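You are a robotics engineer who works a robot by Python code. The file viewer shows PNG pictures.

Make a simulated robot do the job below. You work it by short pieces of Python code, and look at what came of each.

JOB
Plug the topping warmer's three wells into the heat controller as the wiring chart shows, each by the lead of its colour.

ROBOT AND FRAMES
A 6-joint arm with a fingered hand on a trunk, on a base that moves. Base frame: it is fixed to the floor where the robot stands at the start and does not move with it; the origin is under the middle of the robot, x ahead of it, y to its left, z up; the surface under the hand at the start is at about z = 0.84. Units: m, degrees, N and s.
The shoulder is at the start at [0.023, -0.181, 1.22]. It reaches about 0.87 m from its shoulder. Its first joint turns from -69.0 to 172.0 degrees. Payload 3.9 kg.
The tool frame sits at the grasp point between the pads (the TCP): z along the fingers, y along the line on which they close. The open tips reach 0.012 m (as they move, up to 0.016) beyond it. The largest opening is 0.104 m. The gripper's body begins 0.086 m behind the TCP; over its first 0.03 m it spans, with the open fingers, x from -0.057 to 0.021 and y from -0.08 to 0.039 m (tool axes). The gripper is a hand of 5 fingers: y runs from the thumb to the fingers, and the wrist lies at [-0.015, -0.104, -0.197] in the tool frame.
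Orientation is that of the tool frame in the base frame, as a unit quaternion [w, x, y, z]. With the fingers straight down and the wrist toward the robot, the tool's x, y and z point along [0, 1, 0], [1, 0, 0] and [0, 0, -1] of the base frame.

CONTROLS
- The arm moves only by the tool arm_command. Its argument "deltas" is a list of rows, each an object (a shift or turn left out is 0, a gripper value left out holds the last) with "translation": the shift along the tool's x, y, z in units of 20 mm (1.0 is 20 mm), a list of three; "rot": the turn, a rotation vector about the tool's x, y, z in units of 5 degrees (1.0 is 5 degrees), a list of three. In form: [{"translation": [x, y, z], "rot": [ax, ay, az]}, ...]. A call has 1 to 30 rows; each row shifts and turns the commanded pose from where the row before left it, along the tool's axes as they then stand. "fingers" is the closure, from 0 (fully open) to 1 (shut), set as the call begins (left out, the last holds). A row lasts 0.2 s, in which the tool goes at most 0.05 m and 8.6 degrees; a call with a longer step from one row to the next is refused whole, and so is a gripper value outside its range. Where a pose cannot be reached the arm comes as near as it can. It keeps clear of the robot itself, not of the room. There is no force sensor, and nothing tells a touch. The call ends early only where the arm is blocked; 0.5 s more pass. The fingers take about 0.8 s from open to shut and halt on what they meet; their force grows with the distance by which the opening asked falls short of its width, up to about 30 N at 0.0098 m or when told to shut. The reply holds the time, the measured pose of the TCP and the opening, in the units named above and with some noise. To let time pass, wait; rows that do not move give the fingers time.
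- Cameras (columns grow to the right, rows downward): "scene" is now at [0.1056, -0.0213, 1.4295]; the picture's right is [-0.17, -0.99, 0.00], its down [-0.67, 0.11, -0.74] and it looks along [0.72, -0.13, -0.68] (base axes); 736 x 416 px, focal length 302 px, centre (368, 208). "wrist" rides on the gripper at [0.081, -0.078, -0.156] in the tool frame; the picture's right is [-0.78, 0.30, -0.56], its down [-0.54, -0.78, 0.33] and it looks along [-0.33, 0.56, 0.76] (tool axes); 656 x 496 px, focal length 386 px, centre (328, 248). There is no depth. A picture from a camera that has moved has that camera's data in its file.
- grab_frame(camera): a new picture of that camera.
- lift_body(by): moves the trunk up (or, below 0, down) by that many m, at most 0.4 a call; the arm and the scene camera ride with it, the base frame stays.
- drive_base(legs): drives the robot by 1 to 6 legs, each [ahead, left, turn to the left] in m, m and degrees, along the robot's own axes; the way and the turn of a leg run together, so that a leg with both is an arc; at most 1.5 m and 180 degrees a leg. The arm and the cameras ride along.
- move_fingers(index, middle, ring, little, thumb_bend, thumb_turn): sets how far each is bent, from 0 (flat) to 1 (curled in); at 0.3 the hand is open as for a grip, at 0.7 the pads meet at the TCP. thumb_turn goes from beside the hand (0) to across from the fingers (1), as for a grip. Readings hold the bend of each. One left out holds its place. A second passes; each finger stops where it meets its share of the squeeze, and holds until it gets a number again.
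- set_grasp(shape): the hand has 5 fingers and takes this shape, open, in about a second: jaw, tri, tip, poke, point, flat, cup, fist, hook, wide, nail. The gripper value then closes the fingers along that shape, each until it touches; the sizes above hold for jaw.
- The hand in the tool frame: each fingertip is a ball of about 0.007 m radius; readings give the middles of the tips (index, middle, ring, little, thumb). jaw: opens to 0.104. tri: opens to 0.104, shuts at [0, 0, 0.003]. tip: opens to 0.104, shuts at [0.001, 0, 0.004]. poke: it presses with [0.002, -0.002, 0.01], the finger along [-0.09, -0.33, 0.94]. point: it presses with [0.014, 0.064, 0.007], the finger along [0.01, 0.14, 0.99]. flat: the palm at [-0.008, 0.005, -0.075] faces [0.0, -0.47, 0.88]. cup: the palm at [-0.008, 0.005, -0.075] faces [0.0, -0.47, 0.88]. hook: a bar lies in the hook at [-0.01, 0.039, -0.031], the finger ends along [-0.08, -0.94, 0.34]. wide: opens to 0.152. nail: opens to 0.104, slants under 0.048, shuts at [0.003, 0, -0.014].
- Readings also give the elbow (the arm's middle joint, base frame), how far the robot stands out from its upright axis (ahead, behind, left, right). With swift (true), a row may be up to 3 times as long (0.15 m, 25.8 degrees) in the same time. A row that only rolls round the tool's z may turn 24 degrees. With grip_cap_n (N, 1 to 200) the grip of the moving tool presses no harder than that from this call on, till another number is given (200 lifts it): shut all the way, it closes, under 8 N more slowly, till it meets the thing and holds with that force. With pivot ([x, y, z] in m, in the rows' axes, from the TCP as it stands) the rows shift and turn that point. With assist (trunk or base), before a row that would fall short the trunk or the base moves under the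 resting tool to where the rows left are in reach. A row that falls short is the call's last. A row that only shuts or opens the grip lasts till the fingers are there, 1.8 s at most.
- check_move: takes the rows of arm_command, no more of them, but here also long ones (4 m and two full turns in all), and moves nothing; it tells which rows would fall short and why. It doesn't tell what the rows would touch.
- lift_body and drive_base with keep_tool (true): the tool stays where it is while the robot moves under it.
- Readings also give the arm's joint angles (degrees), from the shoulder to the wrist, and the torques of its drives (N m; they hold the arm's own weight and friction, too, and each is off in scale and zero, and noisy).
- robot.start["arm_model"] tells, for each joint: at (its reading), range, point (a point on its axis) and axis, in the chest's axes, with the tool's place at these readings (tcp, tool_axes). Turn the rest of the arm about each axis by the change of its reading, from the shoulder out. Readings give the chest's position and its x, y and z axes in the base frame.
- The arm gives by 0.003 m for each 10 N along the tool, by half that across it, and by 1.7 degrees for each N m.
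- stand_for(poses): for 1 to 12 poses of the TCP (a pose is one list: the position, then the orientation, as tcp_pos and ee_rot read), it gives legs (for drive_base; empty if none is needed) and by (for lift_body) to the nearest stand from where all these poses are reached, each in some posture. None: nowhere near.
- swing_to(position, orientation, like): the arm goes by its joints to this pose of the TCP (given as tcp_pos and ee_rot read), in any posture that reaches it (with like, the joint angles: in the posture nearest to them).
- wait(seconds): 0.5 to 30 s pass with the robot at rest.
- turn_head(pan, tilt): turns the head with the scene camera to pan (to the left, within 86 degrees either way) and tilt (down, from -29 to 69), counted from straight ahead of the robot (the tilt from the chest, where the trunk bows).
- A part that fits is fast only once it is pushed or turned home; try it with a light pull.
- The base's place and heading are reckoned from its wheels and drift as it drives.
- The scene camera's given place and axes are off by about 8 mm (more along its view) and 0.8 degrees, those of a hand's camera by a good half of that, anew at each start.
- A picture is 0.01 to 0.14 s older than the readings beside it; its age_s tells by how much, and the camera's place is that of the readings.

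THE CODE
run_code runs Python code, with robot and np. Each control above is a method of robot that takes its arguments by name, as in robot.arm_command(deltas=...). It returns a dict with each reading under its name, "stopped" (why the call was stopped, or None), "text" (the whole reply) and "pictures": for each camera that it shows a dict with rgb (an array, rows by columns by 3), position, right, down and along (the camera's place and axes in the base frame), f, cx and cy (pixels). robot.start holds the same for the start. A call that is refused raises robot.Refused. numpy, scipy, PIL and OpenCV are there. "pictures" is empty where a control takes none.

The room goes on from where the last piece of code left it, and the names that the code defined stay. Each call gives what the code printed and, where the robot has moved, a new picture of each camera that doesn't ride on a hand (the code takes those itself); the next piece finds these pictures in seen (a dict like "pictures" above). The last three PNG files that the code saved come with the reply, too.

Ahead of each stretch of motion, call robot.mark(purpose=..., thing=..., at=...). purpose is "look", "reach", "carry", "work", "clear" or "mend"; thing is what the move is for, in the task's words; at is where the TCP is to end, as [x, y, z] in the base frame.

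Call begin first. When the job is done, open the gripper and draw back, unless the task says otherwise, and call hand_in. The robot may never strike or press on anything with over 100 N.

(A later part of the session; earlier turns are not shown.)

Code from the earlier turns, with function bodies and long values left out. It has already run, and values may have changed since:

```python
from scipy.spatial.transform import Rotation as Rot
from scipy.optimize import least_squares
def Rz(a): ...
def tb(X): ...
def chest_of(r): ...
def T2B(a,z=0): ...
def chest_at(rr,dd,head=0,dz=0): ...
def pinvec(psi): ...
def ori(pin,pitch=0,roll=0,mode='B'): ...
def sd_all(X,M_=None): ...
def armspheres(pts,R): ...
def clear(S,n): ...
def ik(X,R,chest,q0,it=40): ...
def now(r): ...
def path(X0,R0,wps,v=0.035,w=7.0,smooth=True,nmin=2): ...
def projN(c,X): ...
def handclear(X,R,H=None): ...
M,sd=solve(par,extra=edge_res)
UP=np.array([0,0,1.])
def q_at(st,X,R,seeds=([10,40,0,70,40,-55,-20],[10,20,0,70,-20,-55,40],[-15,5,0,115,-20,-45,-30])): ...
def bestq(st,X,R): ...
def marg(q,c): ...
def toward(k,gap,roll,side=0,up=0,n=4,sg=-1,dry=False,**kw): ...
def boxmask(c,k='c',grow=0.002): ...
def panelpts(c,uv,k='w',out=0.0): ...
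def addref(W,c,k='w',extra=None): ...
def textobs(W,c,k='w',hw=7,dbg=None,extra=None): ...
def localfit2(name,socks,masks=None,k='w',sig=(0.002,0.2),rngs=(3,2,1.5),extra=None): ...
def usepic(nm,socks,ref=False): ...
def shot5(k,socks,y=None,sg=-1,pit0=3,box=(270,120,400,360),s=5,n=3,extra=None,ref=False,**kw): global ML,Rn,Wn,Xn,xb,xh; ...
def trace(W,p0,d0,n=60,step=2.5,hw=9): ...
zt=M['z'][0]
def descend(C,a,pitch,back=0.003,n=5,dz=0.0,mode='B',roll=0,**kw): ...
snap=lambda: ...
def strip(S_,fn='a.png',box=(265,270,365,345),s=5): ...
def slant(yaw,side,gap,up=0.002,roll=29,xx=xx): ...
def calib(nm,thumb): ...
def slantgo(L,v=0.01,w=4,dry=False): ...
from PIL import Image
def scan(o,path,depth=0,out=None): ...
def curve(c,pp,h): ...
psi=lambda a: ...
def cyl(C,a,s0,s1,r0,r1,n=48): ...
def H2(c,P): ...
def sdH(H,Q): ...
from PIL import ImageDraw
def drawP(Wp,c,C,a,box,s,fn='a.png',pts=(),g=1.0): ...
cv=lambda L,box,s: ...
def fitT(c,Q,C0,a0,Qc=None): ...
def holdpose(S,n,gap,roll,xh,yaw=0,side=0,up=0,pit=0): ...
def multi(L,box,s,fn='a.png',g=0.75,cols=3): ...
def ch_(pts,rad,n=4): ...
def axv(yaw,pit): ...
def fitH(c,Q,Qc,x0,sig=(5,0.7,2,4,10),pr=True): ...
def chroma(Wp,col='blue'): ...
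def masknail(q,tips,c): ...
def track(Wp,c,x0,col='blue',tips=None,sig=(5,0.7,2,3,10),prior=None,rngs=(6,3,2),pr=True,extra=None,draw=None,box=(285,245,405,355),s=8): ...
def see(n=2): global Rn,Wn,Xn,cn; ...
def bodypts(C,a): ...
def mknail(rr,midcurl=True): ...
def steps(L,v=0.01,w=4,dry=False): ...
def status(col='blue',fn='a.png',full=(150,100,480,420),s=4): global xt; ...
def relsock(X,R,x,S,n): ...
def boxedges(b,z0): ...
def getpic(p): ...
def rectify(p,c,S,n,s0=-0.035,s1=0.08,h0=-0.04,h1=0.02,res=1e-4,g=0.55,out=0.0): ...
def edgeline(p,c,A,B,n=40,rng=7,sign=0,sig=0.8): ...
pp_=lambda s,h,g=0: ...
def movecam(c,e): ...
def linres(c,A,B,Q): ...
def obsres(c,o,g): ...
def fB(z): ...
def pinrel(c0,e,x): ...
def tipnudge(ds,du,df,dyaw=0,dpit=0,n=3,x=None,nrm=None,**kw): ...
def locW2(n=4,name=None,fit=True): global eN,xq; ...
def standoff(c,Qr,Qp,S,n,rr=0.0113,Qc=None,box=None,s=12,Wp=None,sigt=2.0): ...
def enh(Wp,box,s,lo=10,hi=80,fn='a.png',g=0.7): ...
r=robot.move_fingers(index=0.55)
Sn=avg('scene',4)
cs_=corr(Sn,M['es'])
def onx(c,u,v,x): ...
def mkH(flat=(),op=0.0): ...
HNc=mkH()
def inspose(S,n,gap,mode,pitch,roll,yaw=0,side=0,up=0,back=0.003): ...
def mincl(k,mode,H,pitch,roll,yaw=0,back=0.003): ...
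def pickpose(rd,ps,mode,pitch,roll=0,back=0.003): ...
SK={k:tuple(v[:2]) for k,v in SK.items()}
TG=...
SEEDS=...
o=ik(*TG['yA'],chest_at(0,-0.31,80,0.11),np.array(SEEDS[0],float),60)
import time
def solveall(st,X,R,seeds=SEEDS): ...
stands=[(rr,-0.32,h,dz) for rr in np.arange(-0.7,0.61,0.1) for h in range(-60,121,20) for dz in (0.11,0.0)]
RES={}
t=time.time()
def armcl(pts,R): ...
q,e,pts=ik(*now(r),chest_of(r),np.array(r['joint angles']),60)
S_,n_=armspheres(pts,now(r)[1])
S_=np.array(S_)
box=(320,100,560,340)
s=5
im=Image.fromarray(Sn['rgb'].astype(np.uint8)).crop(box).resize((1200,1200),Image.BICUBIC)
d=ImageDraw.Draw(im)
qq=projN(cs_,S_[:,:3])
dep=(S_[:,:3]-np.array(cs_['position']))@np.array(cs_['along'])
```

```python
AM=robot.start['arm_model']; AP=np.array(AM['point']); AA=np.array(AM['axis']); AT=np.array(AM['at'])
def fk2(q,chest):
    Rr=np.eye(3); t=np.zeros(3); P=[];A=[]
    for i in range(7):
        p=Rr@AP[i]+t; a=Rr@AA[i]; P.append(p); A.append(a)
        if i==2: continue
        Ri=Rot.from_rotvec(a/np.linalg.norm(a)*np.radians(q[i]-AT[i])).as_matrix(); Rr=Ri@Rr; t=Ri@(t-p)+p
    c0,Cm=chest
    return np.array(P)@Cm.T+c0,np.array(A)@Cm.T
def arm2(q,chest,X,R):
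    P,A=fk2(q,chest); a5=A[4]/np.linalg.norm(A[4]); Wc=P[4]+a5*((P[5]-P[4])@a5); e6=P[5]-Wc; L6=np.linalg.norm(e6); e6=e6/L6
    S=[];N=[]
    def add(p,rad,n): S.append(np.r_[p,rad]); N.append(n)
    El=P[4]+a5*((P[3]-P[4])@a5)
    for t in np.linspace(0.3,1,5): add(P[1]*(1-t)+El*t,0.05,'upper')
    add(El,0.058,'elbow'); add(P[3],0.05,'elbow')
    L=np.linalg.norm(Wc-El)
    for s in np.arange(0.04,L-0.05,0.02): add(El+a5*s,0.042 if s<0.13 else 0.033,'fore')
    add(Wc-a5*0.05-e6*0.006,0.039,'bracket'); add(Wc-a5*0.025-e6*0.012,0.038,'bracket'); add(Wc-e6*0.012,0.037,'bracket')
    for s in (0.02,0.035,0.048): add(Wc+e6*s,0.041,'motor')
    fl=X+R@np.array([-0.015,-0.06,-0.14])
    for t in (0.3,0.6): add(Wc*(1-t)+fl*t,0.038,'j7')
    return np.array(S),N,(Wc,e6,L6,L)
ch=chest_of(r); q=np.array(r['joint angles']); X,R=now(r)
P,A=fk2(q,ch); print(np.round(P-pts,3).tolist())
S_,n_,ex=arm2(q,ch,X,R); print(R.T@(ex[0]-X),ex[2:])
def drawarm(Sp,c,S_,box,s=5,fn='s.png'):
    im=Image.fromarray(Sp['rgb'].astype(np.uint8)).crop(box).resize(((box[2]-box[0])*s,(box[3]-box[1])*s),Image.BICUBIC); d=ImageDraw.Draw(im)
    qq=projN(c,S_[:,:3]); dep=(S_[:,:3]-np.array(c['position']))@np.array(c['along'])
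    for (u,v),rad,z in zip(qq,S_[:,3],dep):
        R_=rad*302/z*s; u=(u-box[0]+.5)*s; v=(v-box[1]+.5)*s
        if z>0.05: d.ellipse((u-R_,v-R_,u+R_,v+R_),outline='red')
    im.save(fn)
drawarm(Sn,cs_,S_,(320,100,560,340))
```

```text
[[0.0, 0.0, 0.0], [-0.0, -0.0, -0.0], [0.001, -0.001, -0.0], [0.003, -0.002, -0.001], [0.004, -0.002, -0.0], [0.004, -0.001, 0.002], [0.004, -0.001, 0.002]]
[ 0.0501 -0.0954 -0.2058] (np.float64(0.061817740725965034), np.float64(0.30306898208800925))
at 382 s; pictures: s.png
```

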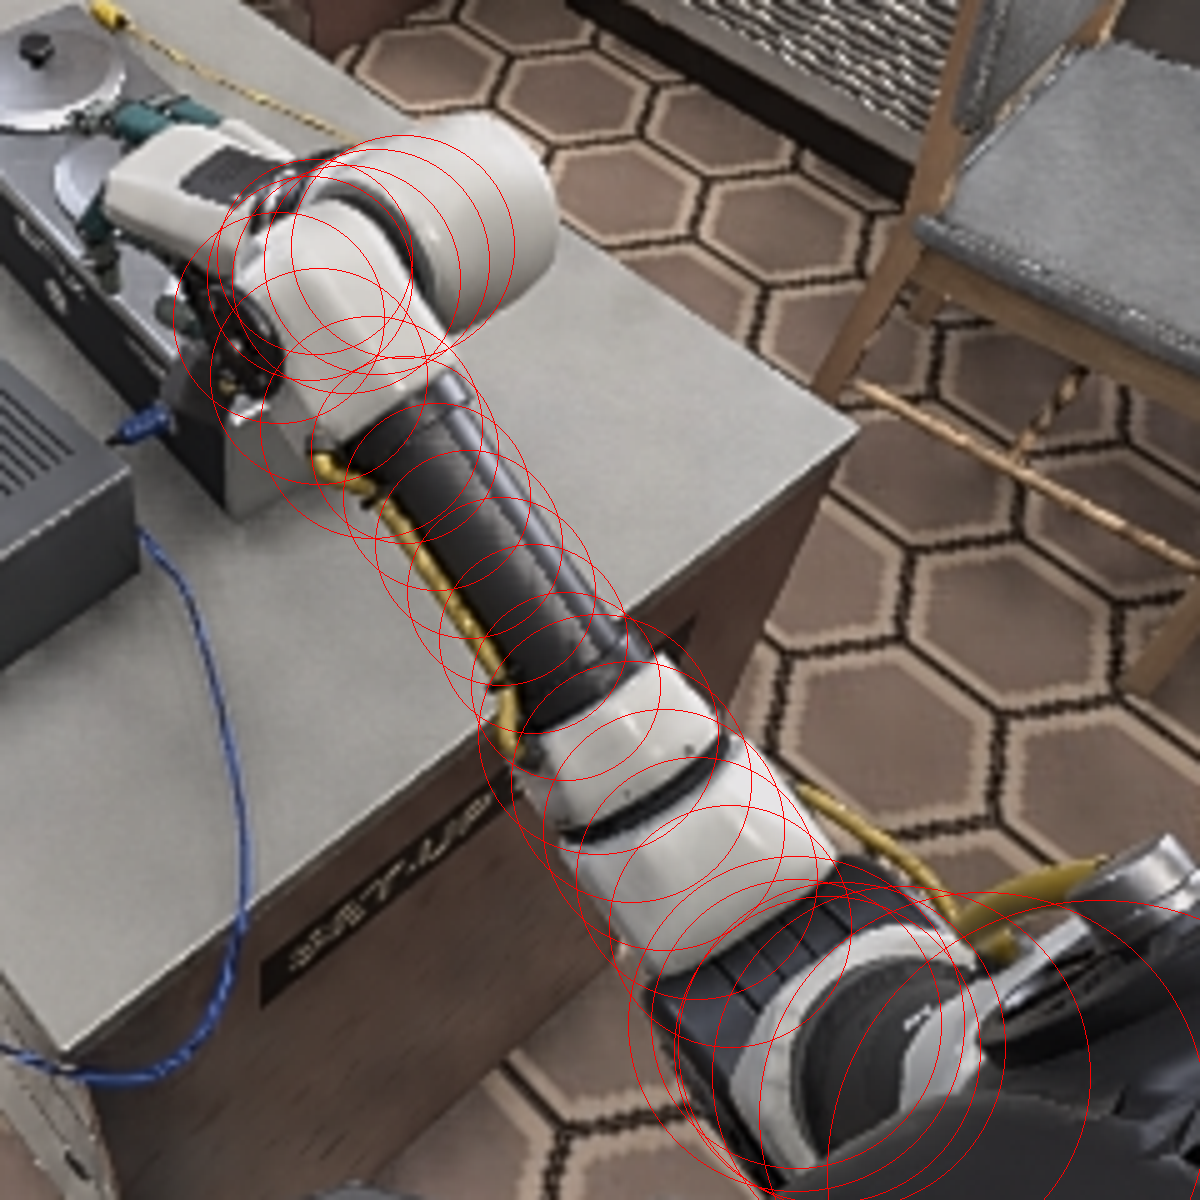

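```python
def arm2(q,chest,X,R):
    P,A=fk2(q,chest); a5=A[4]/np.linalg.norm(A[4]); Wc=P[4]+a5*((P[5]-P[4])@a5); e6=P[5]-Wc; e6=e6/np.linalg.norm(e6)
    El=P[4]+a5*((P[3]-P[4])@a5); L=np.linalg.norm(Wc-El); fl=X+R@np.array([-0.015,-0.06,-0.14]); S=[];N=[]
    def add(p,rad,n): S.append(np.r_[p,rad]); N.append(n)
    for t in np.linspace(0.3,1,5): add(P[1]*(1-t)+El*t,0.05,'upper')
    add(El,0.058,'elbow'); add(P[3],0.05,'elbow')
    for s in np.arange(0.04,L-0.05,0.02): add(El+a5*s,0.042 if s<0.13 else 0.032,'fore')
    add(Wc-a5*0.05,0.038,'bracket'); add(Wc-a5*0.025,0.038,'bracket'); add(Wc,0.038,'bracket')
    for s in (0.04,0.062): add(Wc+e6*s,0.042,'motor')
    for t in (0.35,0.7): add(P[5]*(1-t)+fl*t,0.038,'j7')
    return np.array(S),N
def armcl2(q,chest,X,R):
    S_,n_=arm2(q,chest,X,R); D=sd_all(S_[:,:3]); best=(9,'','')
    for k,v in D.items():
        d=v-S_[:,3]; i=d.argmin()
        if d[i]<best[0]: best=(round(float(d[i]),3),k,n_[i])
    return best
def marg2(q,c):
    return min((q[0]+60)/10,(q[1]-0)/6,(80-q[1])/10,(q[3]-22)/10,(136-q[3])/10,(110-abs(q[5]))/7,(abs(q[5])-10)/8,(168-abs(q[6]))/8,(158-abs(q[4]))/10,(c-0.01)/0.012)
def best2(st,X,R,seeds):
    ch=chest_at(*st); best=None
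    if np.linalg.norm(X+R@np.array([-0.015,-0.104,-0.197])-(ch[0]+ch[1]@np.array([0.039,-0.1766,0])))>0.69: return None
    for s in seeds:
        q,e,pts=ik(X,R,ch,np.array(s,float),40)
        if e<1:
            c=armcl2(q,ch,X,R); m=marg2(q,c[0])
            if best is None or m>best[0]: best=(m,q,c)
    return best
print(chest_at(0,0,0,0)[1])
T1={'yA':(pickpose((-0.084,0.463),-90,'A',1),[[-13,58,0,61,36,-33,57]]),
    'ws1A':(inspose(*SK['ws1'],-0.004,'A',0,0),[[-18,56,0,86,24,-99,136],[31,10,0,59,-41,-104,110]]),
    'ws1A-10':(inspose(*SK['ws1'],-0.004,'A',0,-10),[[-18,56,0,86,24,-99,136],[31,10,0,59,-41,-104,110]]),
    'ws1A+10':(inspose(*SK['ws1'],-0.004,'A',0,10),[[-18,56,0,86,24,-99,136],[31,10,0,59,-41,-104,110]])}
R2_={}
sts=[(round(rr,2),-0.32,h,0.12) for rr in np.arange(-0.45,0.31,0.05) for h in range(10,101,5)]
for k,((X_,R_),sd) in T1.items():
    for st in sts:
        b=best2(st,X_,R_,sd)
        if b: R2_[k,st]=b
    L=sorted([(b[0],st) for (kk,st),b in R2_.items() if kk==k],reverse=True); print('==',k)
    for m,st in L[:8]: print('  %.1f'%m,st,np.round(R2_[k,st][1]).astype(int),R2_[k,st][2])
for k in ('ws1A','ws1A-10','ws1A+10'):
    L=sorted([(min(R2_['yA',st][0],R2_[k,st][0]),st) for st in sts if ('yA',st) in R2_ and (k,st) in R2_],reverse=True); print('== both',k)
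    for m,st in L[:5]: print('  %.1f'%m,st,[(np.round(R2_[kk,st][1]).astype(int).tolist(),R2_[kk,st][2]) for kk in ('yA',k)])
```

```text
[[-0.9645 -0.26   -0.0455]
 [ 0.2595 -0.9656  0.0162]
 [-0.0481  0.0039  0.9988]]
== yA
  2.5 (np.float64(0.15), -0.32, 90, 0.12) [ -4  55   0  49  25 -45  78] (0.042, 'warmer', 'j7')
  2.5 (np.float64(0.05), -0.32, 80, 0.12) [ -8  55   0  58  24 -45  77] (0.042, 'warmer', 'j7')
  2.5 (np.float64(0.1), -0.32, 85, 0.12) [ -7  55   0  55  24 -45  79] (0.042, 'warmer', 'j7')
  2.2 (np.float64(-0.0), -0.32, 75, 0.12) [ -9  54   0  61  23 -44  74] (0.037, 'chart', 'fore')
  2.1 (np.float64(-0.1), -0.32, 70, 0.12) [-19  59   0  63  28 -35  75] (0.042, 'warmer', 'j7')
  2.1 (np.float64(0.2), -0.32, 100, 0.12) [-12  58   0  43  34 -41  83] (0.042, 'warmer', 'j7')
  2.0 (np.float64(-0.25), -0.32, 60, 0.12) [-16  60   0  56  42 -27  52] (0.036, 'chart', 'fore')
  2.0 (np.float64(0.15), -0.32, 95, 0.12) [-18  60   0  52  32 -41  88] (0.042, 'warmer', 'bracket')
== ws1A
  0.2 (np.float64(-0.4), -0.32, 45, 0.12) [-48  73   0  57  63 -52 123] (0.013, 'chart', 'bracket')
  0.1 (np.float64(0.05), -0.32, 60, 0.12) [ -27   61    0  103   48 -104  167] (0.011, 'chart', 'bracket')
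  0.0 (np.float64(-0.45), -0.32, 45, 0.12) [-12  62   0  22  50 -52  93] (0.018, 'chart', 'fore')
  -0.1 (np.float64(-0.4), -0.32, 75, 0.12) [-61  49   0  29  97 -37  98] (0.029, 'chart', 'bracket')
  -0.1 (np.float64(-0.0), -0.32, 55, 0.12) [ -26   61    0  102   44 -103  161] (0.009, 'chart', 'bracket')
  -0.1 (np.float64(-0.05), -0.32, 50, 0.12) [ -24   59    0   99   39 -102  154] (0.009, 'chart', 'bracket')
  -0.1 (np.float64(-0.15), -0.32, 45, 0.12) [-34  70   0  95  46 -86 152] (0.009, 'chart', 'bracket')
  -0.1 (np.float64(-0.35), -0.32, 40, 0.12) [-39  73   0  69  52 -63 130] (0.009, 'chart', 'bracket')
== ws1A-10
  1.6 (np.float64(-0.05), -0.32, 45, 0.12) [-20  59   0 100  42 -96 150] (0.029, 'chart', 'bracket')
  1.5 (np.float64(-0.1), -0.32, 40, 0.12) [-15  56   0  95  38 -96 140] (0.028, 'chart', 'bracket')
  1.3 (np.float64(-0.2), -0.32, 35, 0.12) [-16  61   0  86  41 -86 131] (0.026, 'chart', 'bracket')
  1.3 (np.float64(-0.0), -0.32, 50, 0.12) [-23  61   0 103  46 -96 158] (0.032, 'chart', 'bracket')
  1.3 (np.float64(-0.25), -0.32, 35, 0.12) [-23  67   0  82  48 -77 129] (0.026, 'chart', 'bracket')
  1.2 (np.float64(-0.15), -0.32, 35, 0.12) [ -9  53   0  89  32 -95 130] (0.025, 'chart', 'bracket')
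  1.2 (np.float64(-0.4), -0.32, 35, 0.12) [-10  64   0  47  50 -64  99] (0.024, 'chart', 'bracket')
  1.2 (np.float64(-0.15), -0.32, 40, 0.12) [-28  68   0  94  49 -83 144] (0.028, 'chart', 'bracket')
== ws1A+10
  -0.2 (np.float64(-0.4), -0.32, 80, 0.12) [-60  43   0  29  78 -38 115] (0.007, 'chart', 'bracket')
  -0.5 (np.float64(-0.35), -0.32, 95, 0.12) [-65  32   0  30  86 -37 116] (0.008, 'chart', 'bracket')
  -0.8 (np.float64(-0.45), -0.32, 55, 0.12) [-39  59   0  32  55 -48 113] (0.0, 'chart', 'fore')
  -0.9 (np.float64(0.05), -0.32, 65, 0.12) [ -27   59    0  100   46 -111  169] (-0.001, 'chart', 'bracket')
  -0.9 (np.float64(-0.1), -0.32, 55, 0.12) [-43  72   0  98  50 -92 165] (-0.001, 'chart', 'bracket')
  -0.9 (np.float64(-0.4), -0.32, 55, 0.12) [-62  68   0  58  60 -49 137] (-0.001, 'chart', 'bracket')
  -1.1 (np.float64(-0.0), -0.32, 60, 0.12) [ -27   58    0   99   41 -110  163] (-0.003, 'chart', 'bracket')
  -1.1 (np.float64(-0.45), -0.32, 50, 0.12) [-33  61   0  35  47 -52 114] (-0.003, 'chart', 'fore')
== both ws1A
  -0.2 (np.float64(-0.3), -0.32, 40, 0.12) [([34, 40, 0, 32, 32, -36, 8], (0.014, 'chart', 'fore')), ([-41, 75, 0, 78, 51, -68, 138], (0.008, 'chart', 'bracket'))]
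  -0.7 (np.float64(0.05), -0.32, 55, 0.12) [([45, 25, 0, 23, -8, -39, 48], (0.006, 'chart', 'fore')), ([-11, 47, 0, 98, 29, -115, 153], (0.009, 'chart', 'bracket'))]
  -0.8 (np.float64(-0.25), -0.32, 40, 0.12) [([33, 36, 0, 37, 23, -39, 16], (0.001, 'chart', 'fore')), ([-34, 71, 0, 84, 46, -78, 140], (0.006, 'chart', 'bracket'))]
  -0.9 (np.float64(-0.1), -0.32, 40, 0.12) [([45, 22, 0, 28, -1, -38, 30], (0.002, 'chart', 'fore')), ([-6, 45, 0, 90, 18, -107, 132], (-0.001, 'chart', 'bracket'))]
  -1.0 (np.float64(-0.0), -0.32, 50, 0.12) [([43, 24, 0, 29, -5, -41, 43], (-0.002, 'chart', 'fore')), ([-11, 46, 0, 96, 26, -113, 147], (0.006, 'chart', 'bracket'))]
== both ws1A-10
  0.2 (np.float64(-0.25), -0.32, 35, 0.12) [([45, 30, 0, 24, 18, -35, 10], (0.017, 'chart', 'fore')), ([-23, 67, 0, 82, 48, -77, 129], (0.026, 'chart', 'bracket'))]
  0.1 (np.float64(-0.2), -0.32, 35, 0.12) [([46, 26, 0, 25, 10, -36, 17], (0.011, 'chart', 'fore')), ([-16, 61, 0, 86, 41, -86, 131], (0.026, 'chart', 'bracket'))]
  -0.3 (np.float64(0.05), -0.32, 55, 0.12) [([45, 25, 0, 23, -8, -39, 48], (0.006, 'chart', 'fore')), ([-25, 62, 0, 105, 49, -96, 164], (0.036, 'chart', 'bracket'))]
  -0.3 (np.float64(-0.15), -0.32, 35, 0.12) [([50, 21, 0, 19, 2, -33, 23], (0.017, 'chart', 'fore')), ([-9, 53, 0, 89, 32, -95, 130], (0.025, 'chart', 'bracket'))]
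  -0.7 (np.float64(-0.1), -0.32, 40, 0.12) [([45, 22, 0, 28, -1, -38, 30], (0.002, 'chart', 'fore')), ([-15, 56, 0, 95, 38, -96, 140], (0.028, 'chart', 'bracket'))]
== both ws1A+10
  -1.2 (np.float64(-0.3), -0.32, 45, 0.12) [([21, 46, 0, 40, 37, -36, 15], (0.01, 'chart', 'fore')), ([-47, 73, 0, 78, 46, -73, 146], (-0.005, 'chart', 'bracket'))]
  -1.4 (np.float64(-0.35), -0.32, 45, 0.12) [([27, 49, 0, 28, 49, -33, -1], (0.03, 'chart', 'fore')), ([-47, 72, 0, 70, 47, -67, 140], (-0.007, 'chart', 'bracket'))]
  -1.5 (np.float64(-0.25), -0.32, 45, 0.12) [([22, 42, 0, 45, 28, -39, 23], (-0.002, 'chart', 'fore')), ([-40, 70, 0, 84, 42, -83, 147], (-0.008, 'chart', 'bracket'))]
  -1.7 (np.float64(0.05), -0.32, 65, 0.12) [([26, 36, 0, 44, 5, -48, 54], (-0.01, 'chart', 'fore')), ([-27, 59, 0, 100, 46, -111, 169], (-0.001, 'chart', 'bracket'))]
  -2.0 (np.float64(-0.1), -0.32, 55, 0.12) [([18, 40, 0, 53, 15, -46, 44], (-0.014, 'chart', 'fore')), ([-43, 72, 0, 98, 50, -92, 165], (-0.001, 'chart', 'bracket'))]
at 382 s; pictures: none, as the robot has not moved
```

```python
bx,by,bh=r['robot x, y, heading']; c0,Cm=chest_of(r)
CH_OFF=Rz(-bh)@(c0-np.array([bx,by,0])); CH_R=Rz(-bh)@Cm; print(CH_OFF,CH_R.round(3), tb(np.array([bx,by,0])), bh-(M['t'][2]+180)+360)
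chest_at_old=chest_at
def chest_at(rr,dd,head=0,dz=0.12):
    if dz<0.11: return chest_at_old(rr,dd,head,dz)
    h=M['t'][2]+180+head; return (T2B((rr,dd),0)+Rz(h)@CH_OFF,Rz(h)@CH_R)
print(chest_at(0.85,-0.125,83,0.12)[0],c0)
sdn=[[-20,60,0,100,50,-100,-160],[10,40,0,70,40,-100,-160]]
T1={'yA':(pickpose((-0.084,0.463),-90,'A',1),[[-13,58,0,61,36,-33,57]]),
    'ws1A':(inspose(*SK['ws1'],-0.004,'A',0,0),sdn),'ws1A-10':(inspose(*SK['ws1'],-0.004,'A',0,-10),sdn),
    'cs0A':(inspose(*SK['cs0'],-0.004,'A',12,-10),sdn),'ws0A':(inspose(*SK['ws0'],-0.004,'A',6,-20),sdn),'cs2A':(inspose(*SK['cs2'],-0.004,'A',12,-10),sdn),
    'rA':(pickpose((-0.195,0.346),60,'A',5,-4),sdn)}
R2_={}
sts=[(round(float(rr),2),-0.31,h,0.12) for rr in np.arange(-0.35,0.71,0.05) for h in range(55,136,5)]
for k,((X_,R_),sd) in T1.items():
    for st in sts:
        b=best2(st,X_,R_,sd)
        if b and (k=='yA' or b[1][6]<0): R2_[k,st]=b
    L=sorted([(b[0],st) for (kk,st),b in R2_.items() if kk==k],reverse=True); print('==',k)
    for m,st in L[:7]: print('  %.1f'%m,st,np.round(R2_[k,st][1]).astype(int),R2_[k,st][2])
for k in ('ws1A','ws1A-10'):
    L=sorted([(min(R2_['yA',st][0],R2_[k,st][0]),st) for st in sts if ('yA',st) in R2_ and (k,st) in R2_],reverse=True); print('== both',k)
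    for m,st in L[:5]: print('  %.1f'%m,st,[(np.round(R2_[kk,st][1]).astype(int).tolist(),R2_[kk,st][2]) for kk in ('yA',k)])
```

```text
[-0.0281 -0.0052  1.3414] [[ 1.    -0.004  0.001]
 [ 0.004  1.    -0.003]
 [-0.001  0.003  1.   ]] [ 0.8557 -0.1259] 82.86789787544603
[1.2706 0.5322 1.3414] [1.2731 0.5375 1.3414]
== yA
  2.6 (0.05, -0.31, 80, 0.12) [-12  54   0  61  22 -46  79] (0.042, 'warmer', 'j7')
  2.6 (0.15, -0.31, 90, 0.12) [ -7  54   0  52  23 -47  81] (0.042, 'warmer', 'j7')
  2.6 (0.1, -0.31, 85, 0.12) [-10  54   0  57  22 -47  81] (0.042, 'warmer', 'j7')
  2.5 (-0.0, -0.31, 75, 0.12) [-12  54   0  63  21 -45  76] (0.04, 'chart', 'fore')
  2.2 (-0.1, -0.31, 70, 0.12) [-22  58   0  66  26 -37  77] (0.042, 'warmer', 'j7')
  2.2 (-0.15, -0.31, 65, 0.12) [-19  57   0  64  28 -36  69] (0.036, 'chart', 'fore')
  2.2 (0.2, -0.31, 100, 0.12) [-17  58   0  48  32 -43  88] (0.042, 'warmer', 'bracket')
== ws1A
  0.0 (0.3, -0.31, 90, 0.12) [ -39   76    0   99   79  -89 -168] (0.031, 'chart', 'bracket')
  -0.0 (0.25, -0.31, 85, 0.12) [ -43   78    0  102   77  -87 -168] (0.03, 'chart', 'bracket')
  -0.1 (0.35, -0.31, 95, 0.12) [ -36   74    0   94   80  -92 -168] (0.03, 'chart', 'bracket')
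  -0.1 (0.2, -0.31, 80, 0.12) [ -47   81    0  105   76  -83 -169] (0.03, 'chart', 'bracket')
  -0.2 (0.4, -0.31, 100, 0.12) [ -32   72    0   88   81  -94 -170] (0.029, 'chart', 'bracket')
  -0.5 (0.45, -0.31, 105, 0.12) [ -27   70    0   80   80  -97 -172] (0.027, 'chart', 'bracket')
  -0.6 (0.15, -0.31, 75, 0.12) [ -53   86    0  107   76  -78 -169] (0.029, 'chart', 'bracket')
== ws1A-10
  0.1 (0.35, -0.31, 90, 0.12) [ -37   77    0   99   78  -82 -167] (0.063, 'chart', 'bracket')
  0.0 (0.4, -0.31, 95, 0.12) [ -33   75    0   94   79  -84 -168] (0.062, 'chart', 'bracket')
  -0.0 (0.3, -0.31, 85, 0.12) [ -42   80    0  104   77  -78 -167] (0.063, 'chart', 'bracket')
  -0.2 (0.45, -0.31, 100, 0.12) [ -29   72    0   88   79  -87 -169] (0.06, 'chart', 'bracket')
  -0.5 (0.5, -0.31, 105, 0.12) [ -23   70    0   80   78  -90 -172] (0.058, 'chart', 'bracket')
  -0.7 (0.25, -0.31, 80, 0.12) [ -49   87    0  107   78  -70 -166] (0.063, 'chart', 'bracket')
== cs0A
  1.6 (0.7, -0.31, 130, 0.12) [ -17   63    0   85   71  -99 -143] (0.079, 'ctrl', 'j7')
  1.5 (0.5, -0.31, 115, 0.12) [ -35   61    0  121   63  -98 -126] (0.079, 'ctrl', 'j7')
  1.3 (0.65, -0.31, 125, 0.12) [ -19   61    0   95   68 -101 -138] (0.079, 'ctrl', 'j7')
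  1.0 (0.55, -0.31, 120, 0.12) [ -37   70    0  114   72  -89 -125] (0.079, 'ctrl', 'j7')
  0.7 (0.6, -0.31, 120, 0.12) [ -20   57    0  104   64 -105 -135] (0.079, 'ctrl', 'j7')
  0.4 (0.45, -0.31, 110, 0.12) [ -34   51    0  126   53 -108 -129] (0.079, 'ctrl', 'j7')
  0.3 (0.4, -0.31, 110, 0.12) [ -47   58    0  133   53  -97 -122] (0.079, 'ctrl', 'j7')
== ws0A
  0.4 (0.4, -0.31, 105, 0.12) [ -33   76    0   86   78  -74 -162] (0.02, 'chart', 'bracket')
  0.2 (0.45, -0.31, 110, 0.12) [ -26   72    0   77   77  -79 -167] (0.019, 'chart', 'bracket')
  0.1 (0.3, -0.31, 90, 0.12) [ -18   61    0   95   57  -92 -168] (0.018, 'chart', 'bracket')
  0.0 (0.35, -0.31, 95, 0.12) [ -15   61    0   89   59  -92 -168] (0.018, 'chart', 'bracket')
  -0.0 (0.25, -0.31, 85, 0.12) [ -21   61    0  100   56  -92 -168] (0.018, 'chart', 'bracket')
  -0.1 (0.35, -0.31, 100, 0.12) [ -40   81    0   93   79  -68 -159] (0.022, 'chart', 'bracket')
  -0.2 (0.4, -0.31, 100, 0.12) [ -11   60    0   82   59  -93 -170] (0.018, 'chart', 'bracket')
== cs2A
  1.6 (0.6, -0.31, 115, 0.12) [ -36   63    0  120   64  -96 -125] (0.078, 'ctrl', 'j7')
  0.9 (0.7, -0.31, 120, 0.12) [ -21   58    0  104   65 -104 -135] (0.078, 'ctrl', 'j7')
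  0.8 (0.65, -0.31, 120, 0.12) [ -39   72    0  114   73  -86 -125] (0.078, 'ctrl', 'j7')
  0.6 (0.55, -0.31, 110, 0.12) [ -35   53    0  126   55 -106 -128] (0.078, 'ctrl', 'j7')
  0.4 (0.5, -0.31, 110, 0.12) [ -49   62    0  132   55  -93 -121] (0.078, 'ctrl', 'j7')
  0.1 (0.65, -0.31, 115, 0.12) [ -22   53    0  111   58 -109 -135] (0.078, 'ctrl', 'j7')
  0.1 (0.45, -0.31, 105, 0.12) [ -47   46    0  135   42 -106 -130] (0.078, 'ctrl', 'j7')
== rA
  0.9 (-0.15, -0.31, 90, 0.12) [ -22   66    0   52   91  -91 -161] (0.11, 'chart', 'fore')
  0.9 (-0.1, -0.31, 95, 0.12) [ -18   65    0   46   91  -92 -161] (0.105, 'chart', 'fore')
  0.8 (-0.15, -0.31, 85, 0.12) [  -6   60    0   50   76  -99 -161] (0.079, 'chart', 'elbow')
  0.8 (-0.1, -0.31, 90, 0.12) [  -3   59    0   43   75  -99 -162] (0.077, 'chart', 'elbow')
  0.8 (-0.2, -0.31, 85, 0.12) [ -23   66    0   56   89  -91 -162] (0.109, 'chart', 'fore')
  0.6 (-0.2, -0.31, 80, 0.12) [  -7   60    0   53   74  -99 -163] (0.075, 'chart', 'elbow')
  0.6 (-0.15, -0.31, 95, 0.12) [ -36   69    0   53  105  -83 -163] (0.115, 'table', 'j7')
== both ws1A
  -0.6 (0.15, -0.31, 75, 0.12) [([30, 37, 0, 31, 0, -46, 61], (0.008, 'chart', 'fore')), ([-53, 86, 0, 107, 76, -78, -169], (0.029, 'chart', 'bracket'))]
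== both ws1A-10
at 382 s; pictures: none, as the robot has not moved
```

```python
PN=np.array([0.003,0.0,-0.013])
def wp(rr,dd,h,ps,pitch=0,roll=0,mode='A'):
    R=ori(pinvec(ps),pitch,roll,mode); return T2B((rr,dd),zt+h)-R@PN,R
def simpath(start,wps,chest,q0,H=None,v=0.03,w=7,pr=True,every=False):
    XX,RR=path(start[0],start[1],wps,v=v,w=w)[:2]; q=np.array(q0,float); Q=[]; ac=(9,); hc=(999,); err=0
    for i,(X,R) in enumerate(zip(XX,RR)):
        q,e,pts=ik(X,R,chest,q,60); Q.append(q); err=max(err,e); a=armcl2(q,chest,X,R); ac=min(ac,a+(i,))
        h=handclear(X,R,HNc if H is None else H); k=min(h,key=lambda k:h[k][1]); hc=min(hc,(h[k][1],k,h[k][0],i))
        if every: print(i,np.round(tb(X),3),round(X[2]-zt,3),np.round(q).astype(int),a,(h[k][1],k,h[k][0]),round(e,1))
    Q=np.array(Q)
    if pr: print('n',len(Q),'err %.1f'%err,'arm',ac,'hand',hc,'\n qmin',Q.min(0).round(),'qmax',Q.max(0).round(),'dq',np.abs(np.diff(Q,axis=0)).max().round(),'end',Q[-1].round())
    return (XX[-1],RR[-1]),Q[-1]
def simride(pose,q,st0,st1,H=None,n=12):
    c0=chest_at(*st0); ac=(9,); hc=(999,)
    for t in np.linspace(0,1,n):
        c=chest_at(*(np.array(st0)*(1-t)+np.array(st1)*t)); Rr=c[1]@c0[1].T; X=Rr@(pose[0]-c0[0])+c[0]; R=Rr@pose[1]
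        ac=min(ac,armcl2(q,c,X,R)+(round(t,2),)); h=handclear(X,R,HNc if H is None else H); k=min(h,key=lambda k:h[k][1]); hc=min(hc,(h[k][1],k,h[k][0],round(t,2)))
    print('ride arm',ac,'hand',hc,'end',np.round(tb(X),3)); return X,R
stY=(0.12,-0.31,88,0.12); stW=(0.35,-0.31,90,0.12)
P0=pickpose((-0.084,0.463),-90,'A',0); q0=ik(*P0,chest_at(*stY),np.array([-10,54,0,57,22,-47,81.]),60)[0]; print(q0.round())
W1=[wp(-0.10,0.46,0.04,-95),wp(-0.125,0.42,0.075,-130),wp(-0.125,0.35,0.095,-175),wp(-0.11,0.29,0.095,-215),wp(-0.085,0.25,0.09,-250)]
P1,q1=simpath(P0,W1,chest_at(*stY),q0,w=8)
P2=simride(P1,q1,stY,stW)
Pe=inspose(*SK['ws1'],0.004,'A',-2,-10,yaw=-3)
W2=[wp(0.16,0.235,0.095,-290,0,-5),wp(0.17,0.235,0.09,-335,0,-10),(Pe[0]+UP*0.03,Pe[1]),Pe]
P3,q3=simpath(P2,W2,chest_at(*stW),q1,w=8,every=True)
```

```text
[-11.  55.   0.  56.  24. -48.  82.]
n 24 err 33.0 arm (0.044, 'warmer', 'j7', 0) hand (-3, 'thumb', 'table', 0) 
 qmin [-63.  55.   0.  56. -52. -49.  50.] qmax [-11.  88.   0.  74.  36.  70. 172.] dq 73.0 end [-41.  79.   0.  60. -38.  70.  50.]
ride arm (0.07, 'lids', 'j7', np.float64(0.64)) hand (-10, 'thumb', 'warmer', np.float64(0.91)) end [0.123 0.243]
0 [0.123 0.243] 0.077 [-41  79   0  60 -38  70  50] (0.08, 'lids', 'j7') (-10, 'thumb', 'warmer') 0.0
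1 [0.126 0.242] 0.078 [-42  80   0  60 -38  71  47] (0.081, 'lids', 'j7') (-10, 'thumb', 'warmer') 0.0
2 [0.133 0.241] 0.079 [-48  84   0  62 -35  70  41] (0.084, 'lids', 'j7') (-8, 'thumb', 'warmer') 0.1
3 [0.141 0.239] 0.08 [-42  81   0  62 -45  74  40] (0.088, 'lids', 'j7') (-6, 'thumb', 'warmer') 2.6
4 [0.148 0.237] 0.081 [-52  88   0  65 -37  71  32] (0.092, 'lids', 'j7') (-4, 'thumb', 'warmer') 5.3
5 [0.154 0.236] 0.082 [-44  85   0  64 -49  76  31] (0.096, 'lids', 'j7') (-2, 'thumb', 'warmer') 5.6
6 [0.157 0.235] 0.082 [-42  85   0  65 -55  78  28] (0.101, 'lids', 'j7') (0, 'thumb', 'warmer') 5.7
7 [0.159 0.234] 0.082 [-43  86   0  68 -58  77  24] (0.105, 'lids', 'j7') (1, 'thumb', 'warmer') 10.6
8 [0.161 0.234] 0.081 [-47  89   0  70 -57  75  19] (0.11, 'lids', 'j7') (4, 'thumb', 'warmer') 6.4
9 [0.163 0.233] 0.081 [-54  95   0  72 -54  70  13] (0.113, 'lids', 'j7') (6, 'thumb', 'warmer') 9.0
10 [0.164 0.233] 0.08 [-31  80   0  72 -80  85  15] (0.107, 'chart', 'j7') (9, 'thumb', 'warmer') 11.5
11 [0.165 0.233] 0.078 [-40  87   0  75 -75  78   9] (0.102, 'chart', 'j7') (11, 'thumb', 'warmer') 18.9
12 [0.167 0.233] 0.077 [-33  83   0  77 -85  84   6] (0.096, 'chart', 'j7') (14, 'thumb', 'warmer') 42.1
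13 [0.17  0.235] 0.07 [-43  88   0  78 -81  75  -1] (0.096, 'chart', 'j7') (14, 'thumb', 'warmer') 19.5
14 [0.172 0.237] 0.058 [-45  89   0  77 -81  74  -8] (0.095, 'chart', 'j7') (10, 'little', 'ctrl') 5.2
15 [0.172 0.237] 0.039 [-33  78   0  76 -95  82  -9] (0.084, 'warmer', 'j7') (0, 'little', 'ctrl') 0.0
16 [0.172 0.237] 0.025 [ -28   73    0   74 -101   85  -11] (0.071, 'warmer', 'j7') (-1, 'little', 'ctrl') 0.1
n 17 err 42.1 arm (0.071, 'warmer', 'j7', 16) hand (-10, 'thumb', 'warmer', 0) 
 qmin [ -54.   73.    0.   60. -101.   70.  -11.] qmax [-28.  95.   0.  78. -35.  85.  50.] dq 27.0 end [ -28.   73.    0.   74. -101.   85.  -11.]
at 382 s; pictures: none, as the robot has not moved
```

```python
out=[]
for roll in (-15,-8,0):
    Pe=inspose(*SK['ws1'],-0.004,'A',0,roll)
    for dz in (0.12,0.06,0.0):
      for dd in (-0.31,-0.36):
        for rr in np.arange(0.2,0.66,0.05):
            for h in range(75,121,5):
                st=(round(float(rr),2),dd,h,dz); b=best2(st,*Pe,sdn[:1])
                if b and b[1][6]<0 and b[1][1]<80 and b[2][0]>0.028 and b[1][5]>-104: out.append((b[1][6],roll,st,np.round(b[1]).astype(int).tolist(),b[2]))
out.sort(reverse=True)
for o in out[:14]: print(o)
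print([o for o in out if o[2][3]==0.12][:6])
for roll in (-15,-10,-5,0):
    print(roll,[(p_,g_,{k:v for k,v in handclear(*inspose(*SK['ws1'],g_,'A',p_,roll,back=0.002),HNc).items() if v[1]<6}) for p_,g_ in ((-3,0.002),(2,-0.0075))])
```

```text
(np.float64(-167.75476315613312), -8, (0.45, -0.31, 95, 0.06), [-21, 78, 0, 94, 83, -96, -168], (0.055, 'chart', 'bracket'))
(np.float64(-167.99891473052242), 0, (0.3, -0.31, 90, 0.12), [-39, 76, 0, 99, 79, -89, -168], (0.031, 'chart', 'bracket'))
(np.float64(-168.1617007058529), 0, (0.25, -0.31, 85, 0.12), [-43, 78, 0, 102, 77, -87, -168], (0.03, 'chart', 'bracket'))
(np.float64(-168.4892788081852), 0, (0.35, -0.31, 95, 0.12), [-36, 74, 0, 94, 80, -92, -168], (0.03, 'chart', 'bracket'))
(np.float64(-168.65148002543114), -8, (0.35, -0.31, 90, 0.12), [-31, 72, 0, 98, 74, -90, -169], (0.054, 'chart', 'bracket'))
(np.float64(-168.88614043978853), -15, (0.4, -0.31, 85, 0.06), [-14, 71, 0, 102, 72, -99, -169], (0.073, 'warmer', 'j7'))
(np.float64(-168.92676608486755), -8, (0.3, -0.31, 85, 0.12), [-35, 73, 0, 102, 72, -88, -169], (0.054, 'chart', 'bracket'))
(np.float64(-169.08164432905988), -15, (0.35, -0.31, 80, 0.06), [-18, 73, 0, 107, 72, -97, -169], (0.073, 'warmer', 'j7'))
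(np.float64(-169.18220889573013), -8, (0.4, -0.31, 95, 0.12), [-28, 70, 0, 93, 75, -91, -169], (0.054, 'chart', 'bracket'))
(np.float64(-169.45917318363965), -15, (0.45, -0.31, 90, 0.06), [-10, 69, 0, 97, 71, -101, -169], (0.073, 'warmer', 'j7'))
(np.float64(-169.79474775501237), 0, (0.4, -0.31, 100, 0.12), [-32, 72, 0, 88, 81, -94, -170], (0.029, 'chart', 'bracket'))
(np.float64(-169.82539657538533), -15, (0.3, -0.31, 75, 0.06), [-22, 76, 0, 111, 72, -94, -170], (0.073, 'warmer', 'j7'))
(np.float64(-169.8694866613473), -8, (0.25, -0.31, 80, 0.12), [-38, 75, 0, 105, 71, -86, -170], (0.053, 'chart', 'bracket'))
(np.float64(-170.14345646002596), -8, (0.5, -0.31, 100, 0.06), [-14, 74, 0, 86, 80, -101, -170], (0.053, 'chart', 'bracket'))
[(np.float64(-167.99891473052242), 0, (0.3, -0.31, 90, 0.12), [-39, 76, 0, 99, 79, -89, -168], (0.031, 'chart', 'bracket')), (np.float64(-168.1617007058529), 0, (0.25, -0.31, 85, 0.12), [-43, 78, 0, 102, 77, -87, -168], (0.03, 'chart', 'bracket')), (np.float64(-168.4892788081852), 0, (0.35, -0.31, 95, 0.12), [-36, 74, 0, 94, 80, -92, -168], (0.03, 'chart', 'bracket')), (np.float64(-168.65148002543114), -8, (0.35, -0.31, 90, 0.12), [-31, 72, 0, 98, 74, -90, -169], (0.054, 'chart', 'bracket')), (np.float64(-168.92676608486755), -8, (0.3, -0.31, 85, 0.12), [-35, 73, 0, 102, 72, -88, -169], (0.054, 'chart', 'bracket')), (np.float64(-169.18220889573013), -8, (0.4, -0.31, 95, 0.12), [-28, 70, 0, 93, 75, -91, -169], (0.054, 'chart', 'bracket'))]
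-15 [(-3, 0.002, {'little': ('ctrl', 3)}), (2, -0.0075, {'index': ('warmer', 5), 'palm': ('ctrl', 5), 'thumb': ('warmer', 2)})]
-10 [(-3, 0.002, {'little': ('ctrl', 4)}), (2, -0.0075, {'index': ('warmer', 5), 'thumb': ('warmer', 1)})]
-5 [(-3, 0.002, {'little': ('ctrl', 4)}), (2, -0.0075, {'index': ('warmer', 5), 'thumb': ('warmer', 1)})]
0 [(-3, 0.002, {'little': ('ctrl', 5)}), (2, -0.0075, {'index': ('warmer', 5), 'thumb': ('warmer', 1)})]
at 382 s; pictures: none, as the robot has not moved
```

```python
sdf=[[-28,73,0,74,-101,85,-11],[-10,50,0,80,-130,90,-20]]
T2={'ws1F':(inspose(*SK['ws1'],-0.004,'A',0,-5),sdf),'cs0F':(inspose(*SK['cs0'],-0.004,'A',20,-5),sdf),'cs2F':(inspose(*SK['cs2'],-0.004,'A',20,-5),sdf),
    'ws0F':(inspose(*SK['ws0'],-0.004,'A',6,-15),sdf),'rF':(pickpose((-0.195,0.346),60,'A',6,-2),sdf),
    'y2':(pickpose((-0.087,0.516),-90,'A',20),[[-13,58,0,61,36,-33,57]]),'yA':(pickpose((-0.084,0.463),-90,'A',0),[[-13,58,0,61,36,-33,57]])}
sts=[(round(float(rr),2),-0.31,h,0.12) for rr in np.arange(-0.35,0.71,0.05) for h in range(30,131,5)]
R3_={}
for k,((X_,R_),sd) in T2.items():
    for st in sts:
        b=best2(st,X_,R_,sd)
        if b and (k[0]=='y' or b[1][5]>0): R3_[k,st]=b
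    L=sorted([(b[0],st) for (kk,st),b in R3_.items() if kk==k],reverse=True); print('==',k)
    for m,st in L[:7]: print('  %.1f'%m,st,np.round(R3_[k,st][1]).astype(int),R3_[k,st][2])
for k0,k in (('yA','ws1F'),('y2','cs0F'),('rF','ws0F'),('rF','cs2F')):
    L=sorted([(min(R3_[k0,st][0],R3_[k,st][0]),st) for st in sts if (k0,st) in R3_ and (k,st) in R3_],reverse=True); print('== both',k0,k)
    for m,st in L[:4]: print('  %.1f'%m,st,[(np.round(R3_[kk,st][1]).astype(int).tolist(),R3_[kk,st][2]) for kk in (k0,k)])
```

```text
== ws1F
  1.7 (-0.1, -0.31, 40, 0.12) [ -11   63    0   80 -141   94  -53] (0.066, 'warmer', 'j7')
  1.6 (-0.05, -0.31, 45, 0.12) [ -14   64    0   82 -137   96  -45] (0.066, 'warmer', 'j7')
  1.6 (0.05, -0.31, 55, 0.12) [ -16   64    0   85 -132   99  -34] (0.066, 'warmer', 'j7')
  1.6 (-0.0, -0.31, 50, 0.12) [ -15   64    0   84 -134   97  -39] (0.066, 'warmer', 'j7')
  1.5 (0.5, -0.31, 105, 0.12) [  -7   65    0   49 -115   99  -19] (0.066, 'warmer', 'j7')
  1.4 (-0.3, -0.31, 30, 0.12) [  -5   66    0   56 -141   77  -79] (0.066, 'warmer', 'j7')
  1.4 (0.55, -0.31, 110, 0.12) [   1   64    0   36 -121   99  -24] (0.066, 'warmer', 'j7')
== cs0F
  1.6 (0.35, -0.31, 110, 0.12) [ -43   61    0  116 -124   99   49] (0.084, 'ctrl', 'j7')
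  1.4 (0.4, -0.31, 115, 0.12) [ -42   66    0  110 -117   94   49] (0.084, 'ctrl', 'j7')
  1.4 (0.5, -0.31, 120, 0.12) [ -32   66    0   96 -113   97   41] (0.084, 'ctrl', 'j7')
  1.3 (0.65, -0.31, 130, 0.12) [ -18   65    0   69 -113  101   25] (0.084, 'ctrl', 'j7')
  1.2 (0.45, -0.31, 115, 0.12) [ -32   62    0  103 -119  102   42] (0.084, 'ctrl', 'j7')
  1.1 (0.3, -0.31, 105, 0.12) [ -44   57    0  120 -131  102   47] (0.084, 'ctrl', 'j7')
  1.0 (0.55, -0.31, 125, 0.12) [ -33   70    0   89 -107   93   38] (0.084, 'ctrl', 'j7')
== cs2F
  1.7 (0.45, -0.31, 110, 0.12) [ -43   62    0  115 -123   97   49] (0.081, 'ctrl', 'j7')
  1.4 (0.55, -0.31, 115, 0.12) [ -33   63    0  103 -118  100   42] (0.081, 'ctrl', 'j7')
  1.3 (0.6, -0.31, 120, 0.12) [ -33   67    0   96 -112   96   41] (0.081, 'ctrl', 'j7')
  1.3 (0.4, -0.31, 105, 0.12) [ -45   58    0  120 -130  101   47] (0.081, 'ctrl', 'j7')
  1.3 (0.5, -0.31, 115, 0.12) [ -43   67    0  110 -116   92   49] (0.081, 'ctrl', 'j7')
  1.1 (0.7, -0.31, 125, 0.12) [ -20   64    0   79 -115  102   29] (0.081, 'ctrl', 'j7')
  1.0 (0.35, -0.31, 100, 0.12) [ -48   55    0  124 -137  103   44] (0.081, 'ctrl', 'j7')
== ws0F
  2.0 (-0.05, -0.31, 50, 0.12) [  -9   59    0   88 -138   95  -34] (0.045, 'chart', 'j7')
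  1.9 (-0.1, -0.31, 45, 0.12) [  -9   59    0   87 -139   93  -39] (0.045, 'chart', 'j7')
  1.9 (0.45, -0.31, 105, 0.12) [   7   61    0   43 -129   94  -18] (0.045, 'chart', 'j7')
  1.9 (-0.0, -0.31, 55, 0.12) [  -9   58    0   88 -137   97  -29] (0.045, 'chart', 'j7')
  1.8 (0.4, -0.31, 100, 0.12) [   1   62    0   54 -125   94  -14] (0.045, 'chart', 'j7')
  1.8 (-0.3, -0.31, 30, 0.12) [  -5   62    0   72 -138   81  -64] (0.045, 'chart', 'j7')
  1.8 (0.35, -0.31, 95, 0.12) [  -4   62    0   63 -124   95  -12] (0.045, 'chart', 'j7')
== rF
  0.2 (-0.3, -0.31, 85, 0.12) [-31  65   0  24 -86  88 -16] (0.112, 'table', 'j7')
  0.2 (-0.25, -0.31, 90, 0.12) [-33  64   0  24 -81  88 -14] (0.112, 'table', 'j7')
  0.2 (-0.3, -0.31, 90, 0.12) [-42  63   0  24 -75  85 -18] (0.112, 'table', 'j7')
  0.2 (-0.3, -0.31, 80, 0.12) [-18  64   0  24 -99  91 -15] (0.111, 'chart', 'fore')
  0.2 (-0.25, -0.31, 85, 0.12) [-21  64   0  24 -95  92 -12] (0.112, 'table', 'j7')
  0.2 (-0.25, -0.31, 95, 0.12) [-43  62   0  24 -71  85 -16] (0.112, 'table', 'j7')
  0.1 (-0.3, -0.31, 75, 0.12) [  -4   63    0   23 -114   95  -16] (0.095, 'chart', 'elbow')
== y2
  0.2 (0.15, -0.31, 100, 0.12) [-18  58   0  31  61 -15  68] (0.013, 'warmer', 'j7')
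  0.2 (0.15, -0.31, 95, 0.12) [ -4  56   0  28  54 -19  61] (0.013, 'warmer', 'j7')
  0.2 (0.1, -0.31, 95, 0.12) [-24  59   0  39  53 -13  78] (0.013, 'warmer', 'j7')
  0.2 (0.1, -0.31, 90, 0.12) [-11  57   0  38  50 -19  69] (0.013, 'warmer', 'j7')
  0.2 (0.1, -0.31, 85, 0.12) [  3  54   0  34  45 -23  59] (0.013, 'warmer', 'j7')
  0.2 (0.1, -0.31, 80, 0.12) [ 19  49   0  25  41 -24  46] (0.013, 'warmer', 'j7')
  0.2 (0.05, -0.31, 90, 0.12) [-26  59   0  43  52 -12  78] (0.013, 'warmer', 'j7')
== yA
  2.6 (0.05, -0.31, 80, 0.12) [-11  54   0  60  21 -47  78] (0.044, 'warmer', 'j7')
  2.6 (0.15, -0.31, 90, 0.12) [ -6  54   0  51  22 -48  80] (0.044, 'warmer', 'j7')
  2.6 (0.1, -0.31, 85, 0.12) [ -9  54   0  57  22 -48  80] (0.044, 'warmer', 'j7')
  2.4 (-0.0, -0.31, 75, 0.12) [-11  53   0  62  21 -46  75] (0.039, 'chart', 'fore')
  2.2 (-0.1, -0.31, 70, 0.12) [-22  58   0  66  25 -38  77] (0.044, 'warmer', 'j7')
  2.2 (0.2, -0.31, 100, 0.12) [-16  58   0  47  31 -44  87] (0.044, 'warmer', 'j7')
  2.1 (-0.05, -0.31, 75, 0.12) [-24  59   0  66  25 -40  83] (0.044, 'warmer', 'j7')
== both yA ws1F
  0.1 (-0.35, -0.31, 40, 0.12) [([34, 43, 0, 23, 38, -33, -2], (0.031, 'chart', 'fore')), ([-40, 78, 0, 46, -106, 55, -79], (0.066, 'warmer', 'j7'))]
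  0.1 (-0.25, -0.31, 35, 0.12) [([40, 29, 0, 27, 15, -36, 13], (0.011, 'chart', 'fore')), ([-17, 71, 0, 64, -132, 76, -66], (0.066, 'warmer', 'j7'))]
  -0.2 (0.05, -0.31, 55, 0.12) [([43, 24, 0, 22, -11, -40, 50], (0.008, 'chart', 'fore')), ([-16, 64, 0, 85, -132, 99, -34], (0.066, 'warmer', 'j7'))]
  -0.2 (-0.2, -0.31, 35, 0.12) [([42, 25, 0, 27, 7, -37, 19], (0.008, 'chart', 'fore')), ([-12, 67, 0, 71, -138, 84, -63], (0.066, 'warmer', 'j7'))]
== both y2 cs0F
  0.2 (0.1, -0.31, 80, 0.12) [([19, 49, 0, 25, 41, -24, 46], (0.013, 'warmer', 'j7')), ([-57, 51, 0, 132, -156, 103, 30], (0.084, 'ctrl', 'j7'))]
  -0.2 (0.15, -0.31, 95, 0.12) [([-4, 56, 0, 28, 54, -19, 61], (0.013, 'warmer', 'j7')), ([-62, 52, 0, 130, -148, 97, 45], (0.084, 'ctrl', 'j7'))]
  -0.2 (0.1, -0.31, 85, 0.12) [([3, 54, 0, 34, 45, -23, 59], (0.013, 'warmer', 'j7')), ([-62, 52, 0, 132, -154, 99, 36], (0.084, 'ctrl', 'j7'))]
  -0.3 (0.05, -0.31, 75, 0.12) [([15, 49, 0, 33, 42, -26, 46], (0.013, 'warmer', 'j7')), ([-63, 55, 0, 132, -159, 97, 30], (0.084, 'ctrl', 'j7'))]
== both rF ws0F
== both rF cs2F
at 382 s; pictures: none, as the robot has not moved
```

```python
for st in sts:
    if ('ws1F',st) in R3_ and R3_['ws1F',st][0]>0.9 and st[2]>=70: print('%.1f'%R3_['ws1F',st][0],st,np.round(R3_['ws1F',st][1]).astype(int))
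def fkpose(q,chest):
    Rr=np.eye(3); t=np.zeros(3)
    for i in range(7):
        if i==2: continue
        p=Rr@AP[i]+t; a=Rr@AA[i]; Ri=Rot.from_rotvec(a/np.linalg.norm(a)*np.radians(q[i]-AT[i])).as_matrix(); Rr=Ri@Rr; t=Ri@(t-p)+p
    Rt=np.array(AM['tool_axes']).T; U,_,V=np.linalg.svd(Rt); Rt=U@V
    return chest[1]@(Rr@np.array(AM['tcp'])+t)+chest[0],chest[1]@Rr@Rt
X,R=fkpose(np.array(r['joint angles']),chest_of(r)); print((X-now(r)[0])*1000,np.degrees(Rot.from_matrix(R@now(r)[1].T).as_rotvec()))
def desc(R):
    x=R[:,0]; ps=psi(x); pit=np.degrees(np.arcsin(x[2])); R0=ori(pinvec(ps),0,0,'A'); return round(ps),round(pit),round(np.degrees(np.arcsin(R[2,1]/np.cos(np.radians(pit)))))
stY=(0.15,-0.31,90,0.12); chY=chest_at(*stY)
def posonly(Pt,q,chest):
    def f(z):
        qq=q.copy(); qq[[0,1,3]]=z; X,R=fkpose(qq,chest); return (X+R@PN-Pt)*1000
    s=least_squares(f,q[[0,1,3]]); qq=q.copy(); qq[[0,1,3]]=s.x; return qq,np.abs(s.fun).max()
# orientation at the wrist's straight pose, for a few places
for pos in [(-0.12,0.40,0.08),(-0.12,0.36,0.09),(-0.11,0.33,0.10),(-0.10,0.30,0.11)]:
    for j5 in (20,-10,-40,-70):
        q,e=posonly(T2B(pos[:2],zt+pos[2]),np.array([-15,55,0,60,j5,0,20-j5*0-(j5+30)*0.0]),chY)
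        X,R=fkpose(q,chY); print(pos,j5,q.round(),round(e,1),desc(R),armcl2(q,chY,X,R))
```

```text
1.0 (0.2, -0.31, 70, 0.12) [ -13   62    0   82 -128  103  -22]
1.0 (0.25, -0.31, 80, 0.12) [ -25   70    0   80 -113   93  -14]
1.1 (0.3, -0.31, 85, 0.12) [ -23   69    0   76 -112   94  -13]
1.2 (0.35, -0.31, 90, 0.12) [ -20   68    0   71 -112   96  -13]
1.3 (0.4, -0.31, 95, 0.12) [ -17   67    0   65 -112   97  -14]
1.4 (0.45, -0.31, 100, 0.12) [ -13   66    0   58 -113   98  -16]
1.5 (0.5, -0.31, 105, 0.12) [  -7   65    0   49 -115   99  -19]
1.0 (0.55, -0.31, 105, 0.12) [  15   59    0   35 -135  103  -27]
1.4 (0.55, -0.31, 110, 0.12) [   1   64    0   36 -121   99  -24]
1.1 (0.55, -0.31, 115, 0.12) [ -15   69    0   38 -104   93  -23]
[ 3.8065 -0.2486  1.996 ] [0.2171 0.1941 0.0113]
(-0.12, 0.4, 0.08) 20 [-59.  87.   0.  74.  20.   0.  20.] 10.5 (141, -33, -26) (0.078, 'lids', 'bracket')
(-0.12, 0.4, 0.08) -10 [-59.  86.   0.  72. -10.   0.  20.] 9.4 (106, -33, -47) (0.069, 'lids', 'bracket')
(-0.12, 0.4, 0.08) -40 [-59.  86.   0.  69. -40.   0.  20.] 8.4 (74, -23, -65) (0.068, 'lids', 'bracket')
(-0.12, 0.4, 0.08) -70 [-59.  87.   0.  67. -70.   0.  20.] 7.8 (48, -6, -74) (0.063, 'warmer', 'j7')
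(-0.12, 0.36, 0.09) 20 [-58.  87.   0.  78.  20.   0.  20.] 28.6 (140, -30, -22) (0.084, 'lids', 'bracket')
(-0.12, 0.36, 0.09) -10 [-58.  86.   0.  76. -10.   0.  20.] 27.4 (107, -33, -42) (0.073, 'lids', 'bracket')
(-0.12, 0.36, 0.09) -40 [-58.  85.   0.  73. -40.   0.  20.] 26.4 (74, -25, -61) (0.07, 'lids', 'bracket')
(-0.12, 0.36, 0.09) -70 [-58.  86.   0.  71. -70.   0.  20.] 25.9 (46, -9, -72) (0.061, 'warmer', 'j7')
(-0.11, 0.33, 0.1) 20 [-58.  87.   0.  81.  20.   0.  20.] 47.4 (140, -28, -20) (0.083, 'warmer', 'bracket')
(-0.11, 0.33, 0.1) -10 [-58.  85.   0.  79. -10.   0.  20.] 46.2 (107, -32, -39) (0.075, 'lids', 'bracket')
(-0.11, 0.33, 0.1) -40 [-58.  85.   0.  76. -40.   0.  20.] 45.1 (73, -26, -58) (0.07, 'lids', 'bracket')
(-0.11, 0.33, 0.1) -70 [-58.  86.   0.  74. -70.   0.  20.] 44.5 (45, -11, -70) (0.057, 'warmer', 'j7')
(-0.1, 0.3, 0.11) 20 [-59.  87.   0.  84.  20.   0.  20.] 65.6 (139, -26, -19) (0.08, 'warmer', 'bracket')
(-0.1, 0.3, 0.11) -10 [-59.  85.   0.  82. -10.   0.  20.] 64.4 (107, -31, -36) (0.075, 'warmer', 'bracket')
(-0.1, 0.3, 0.11) -40 [-59.  85.   0.  80. -40.   0.  20.] 63.3 (73, -27, -55) (0.066, 'chart', 'motor')
(-0.1, 0.3, 0.11) -70 [-59.  86.   0.  78. -70.   0.  20.] 62.7 (44, -13, -67) (0.056, 'chart', 'motor')
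at 382 s; pictures: none, as the robot has not moved
```

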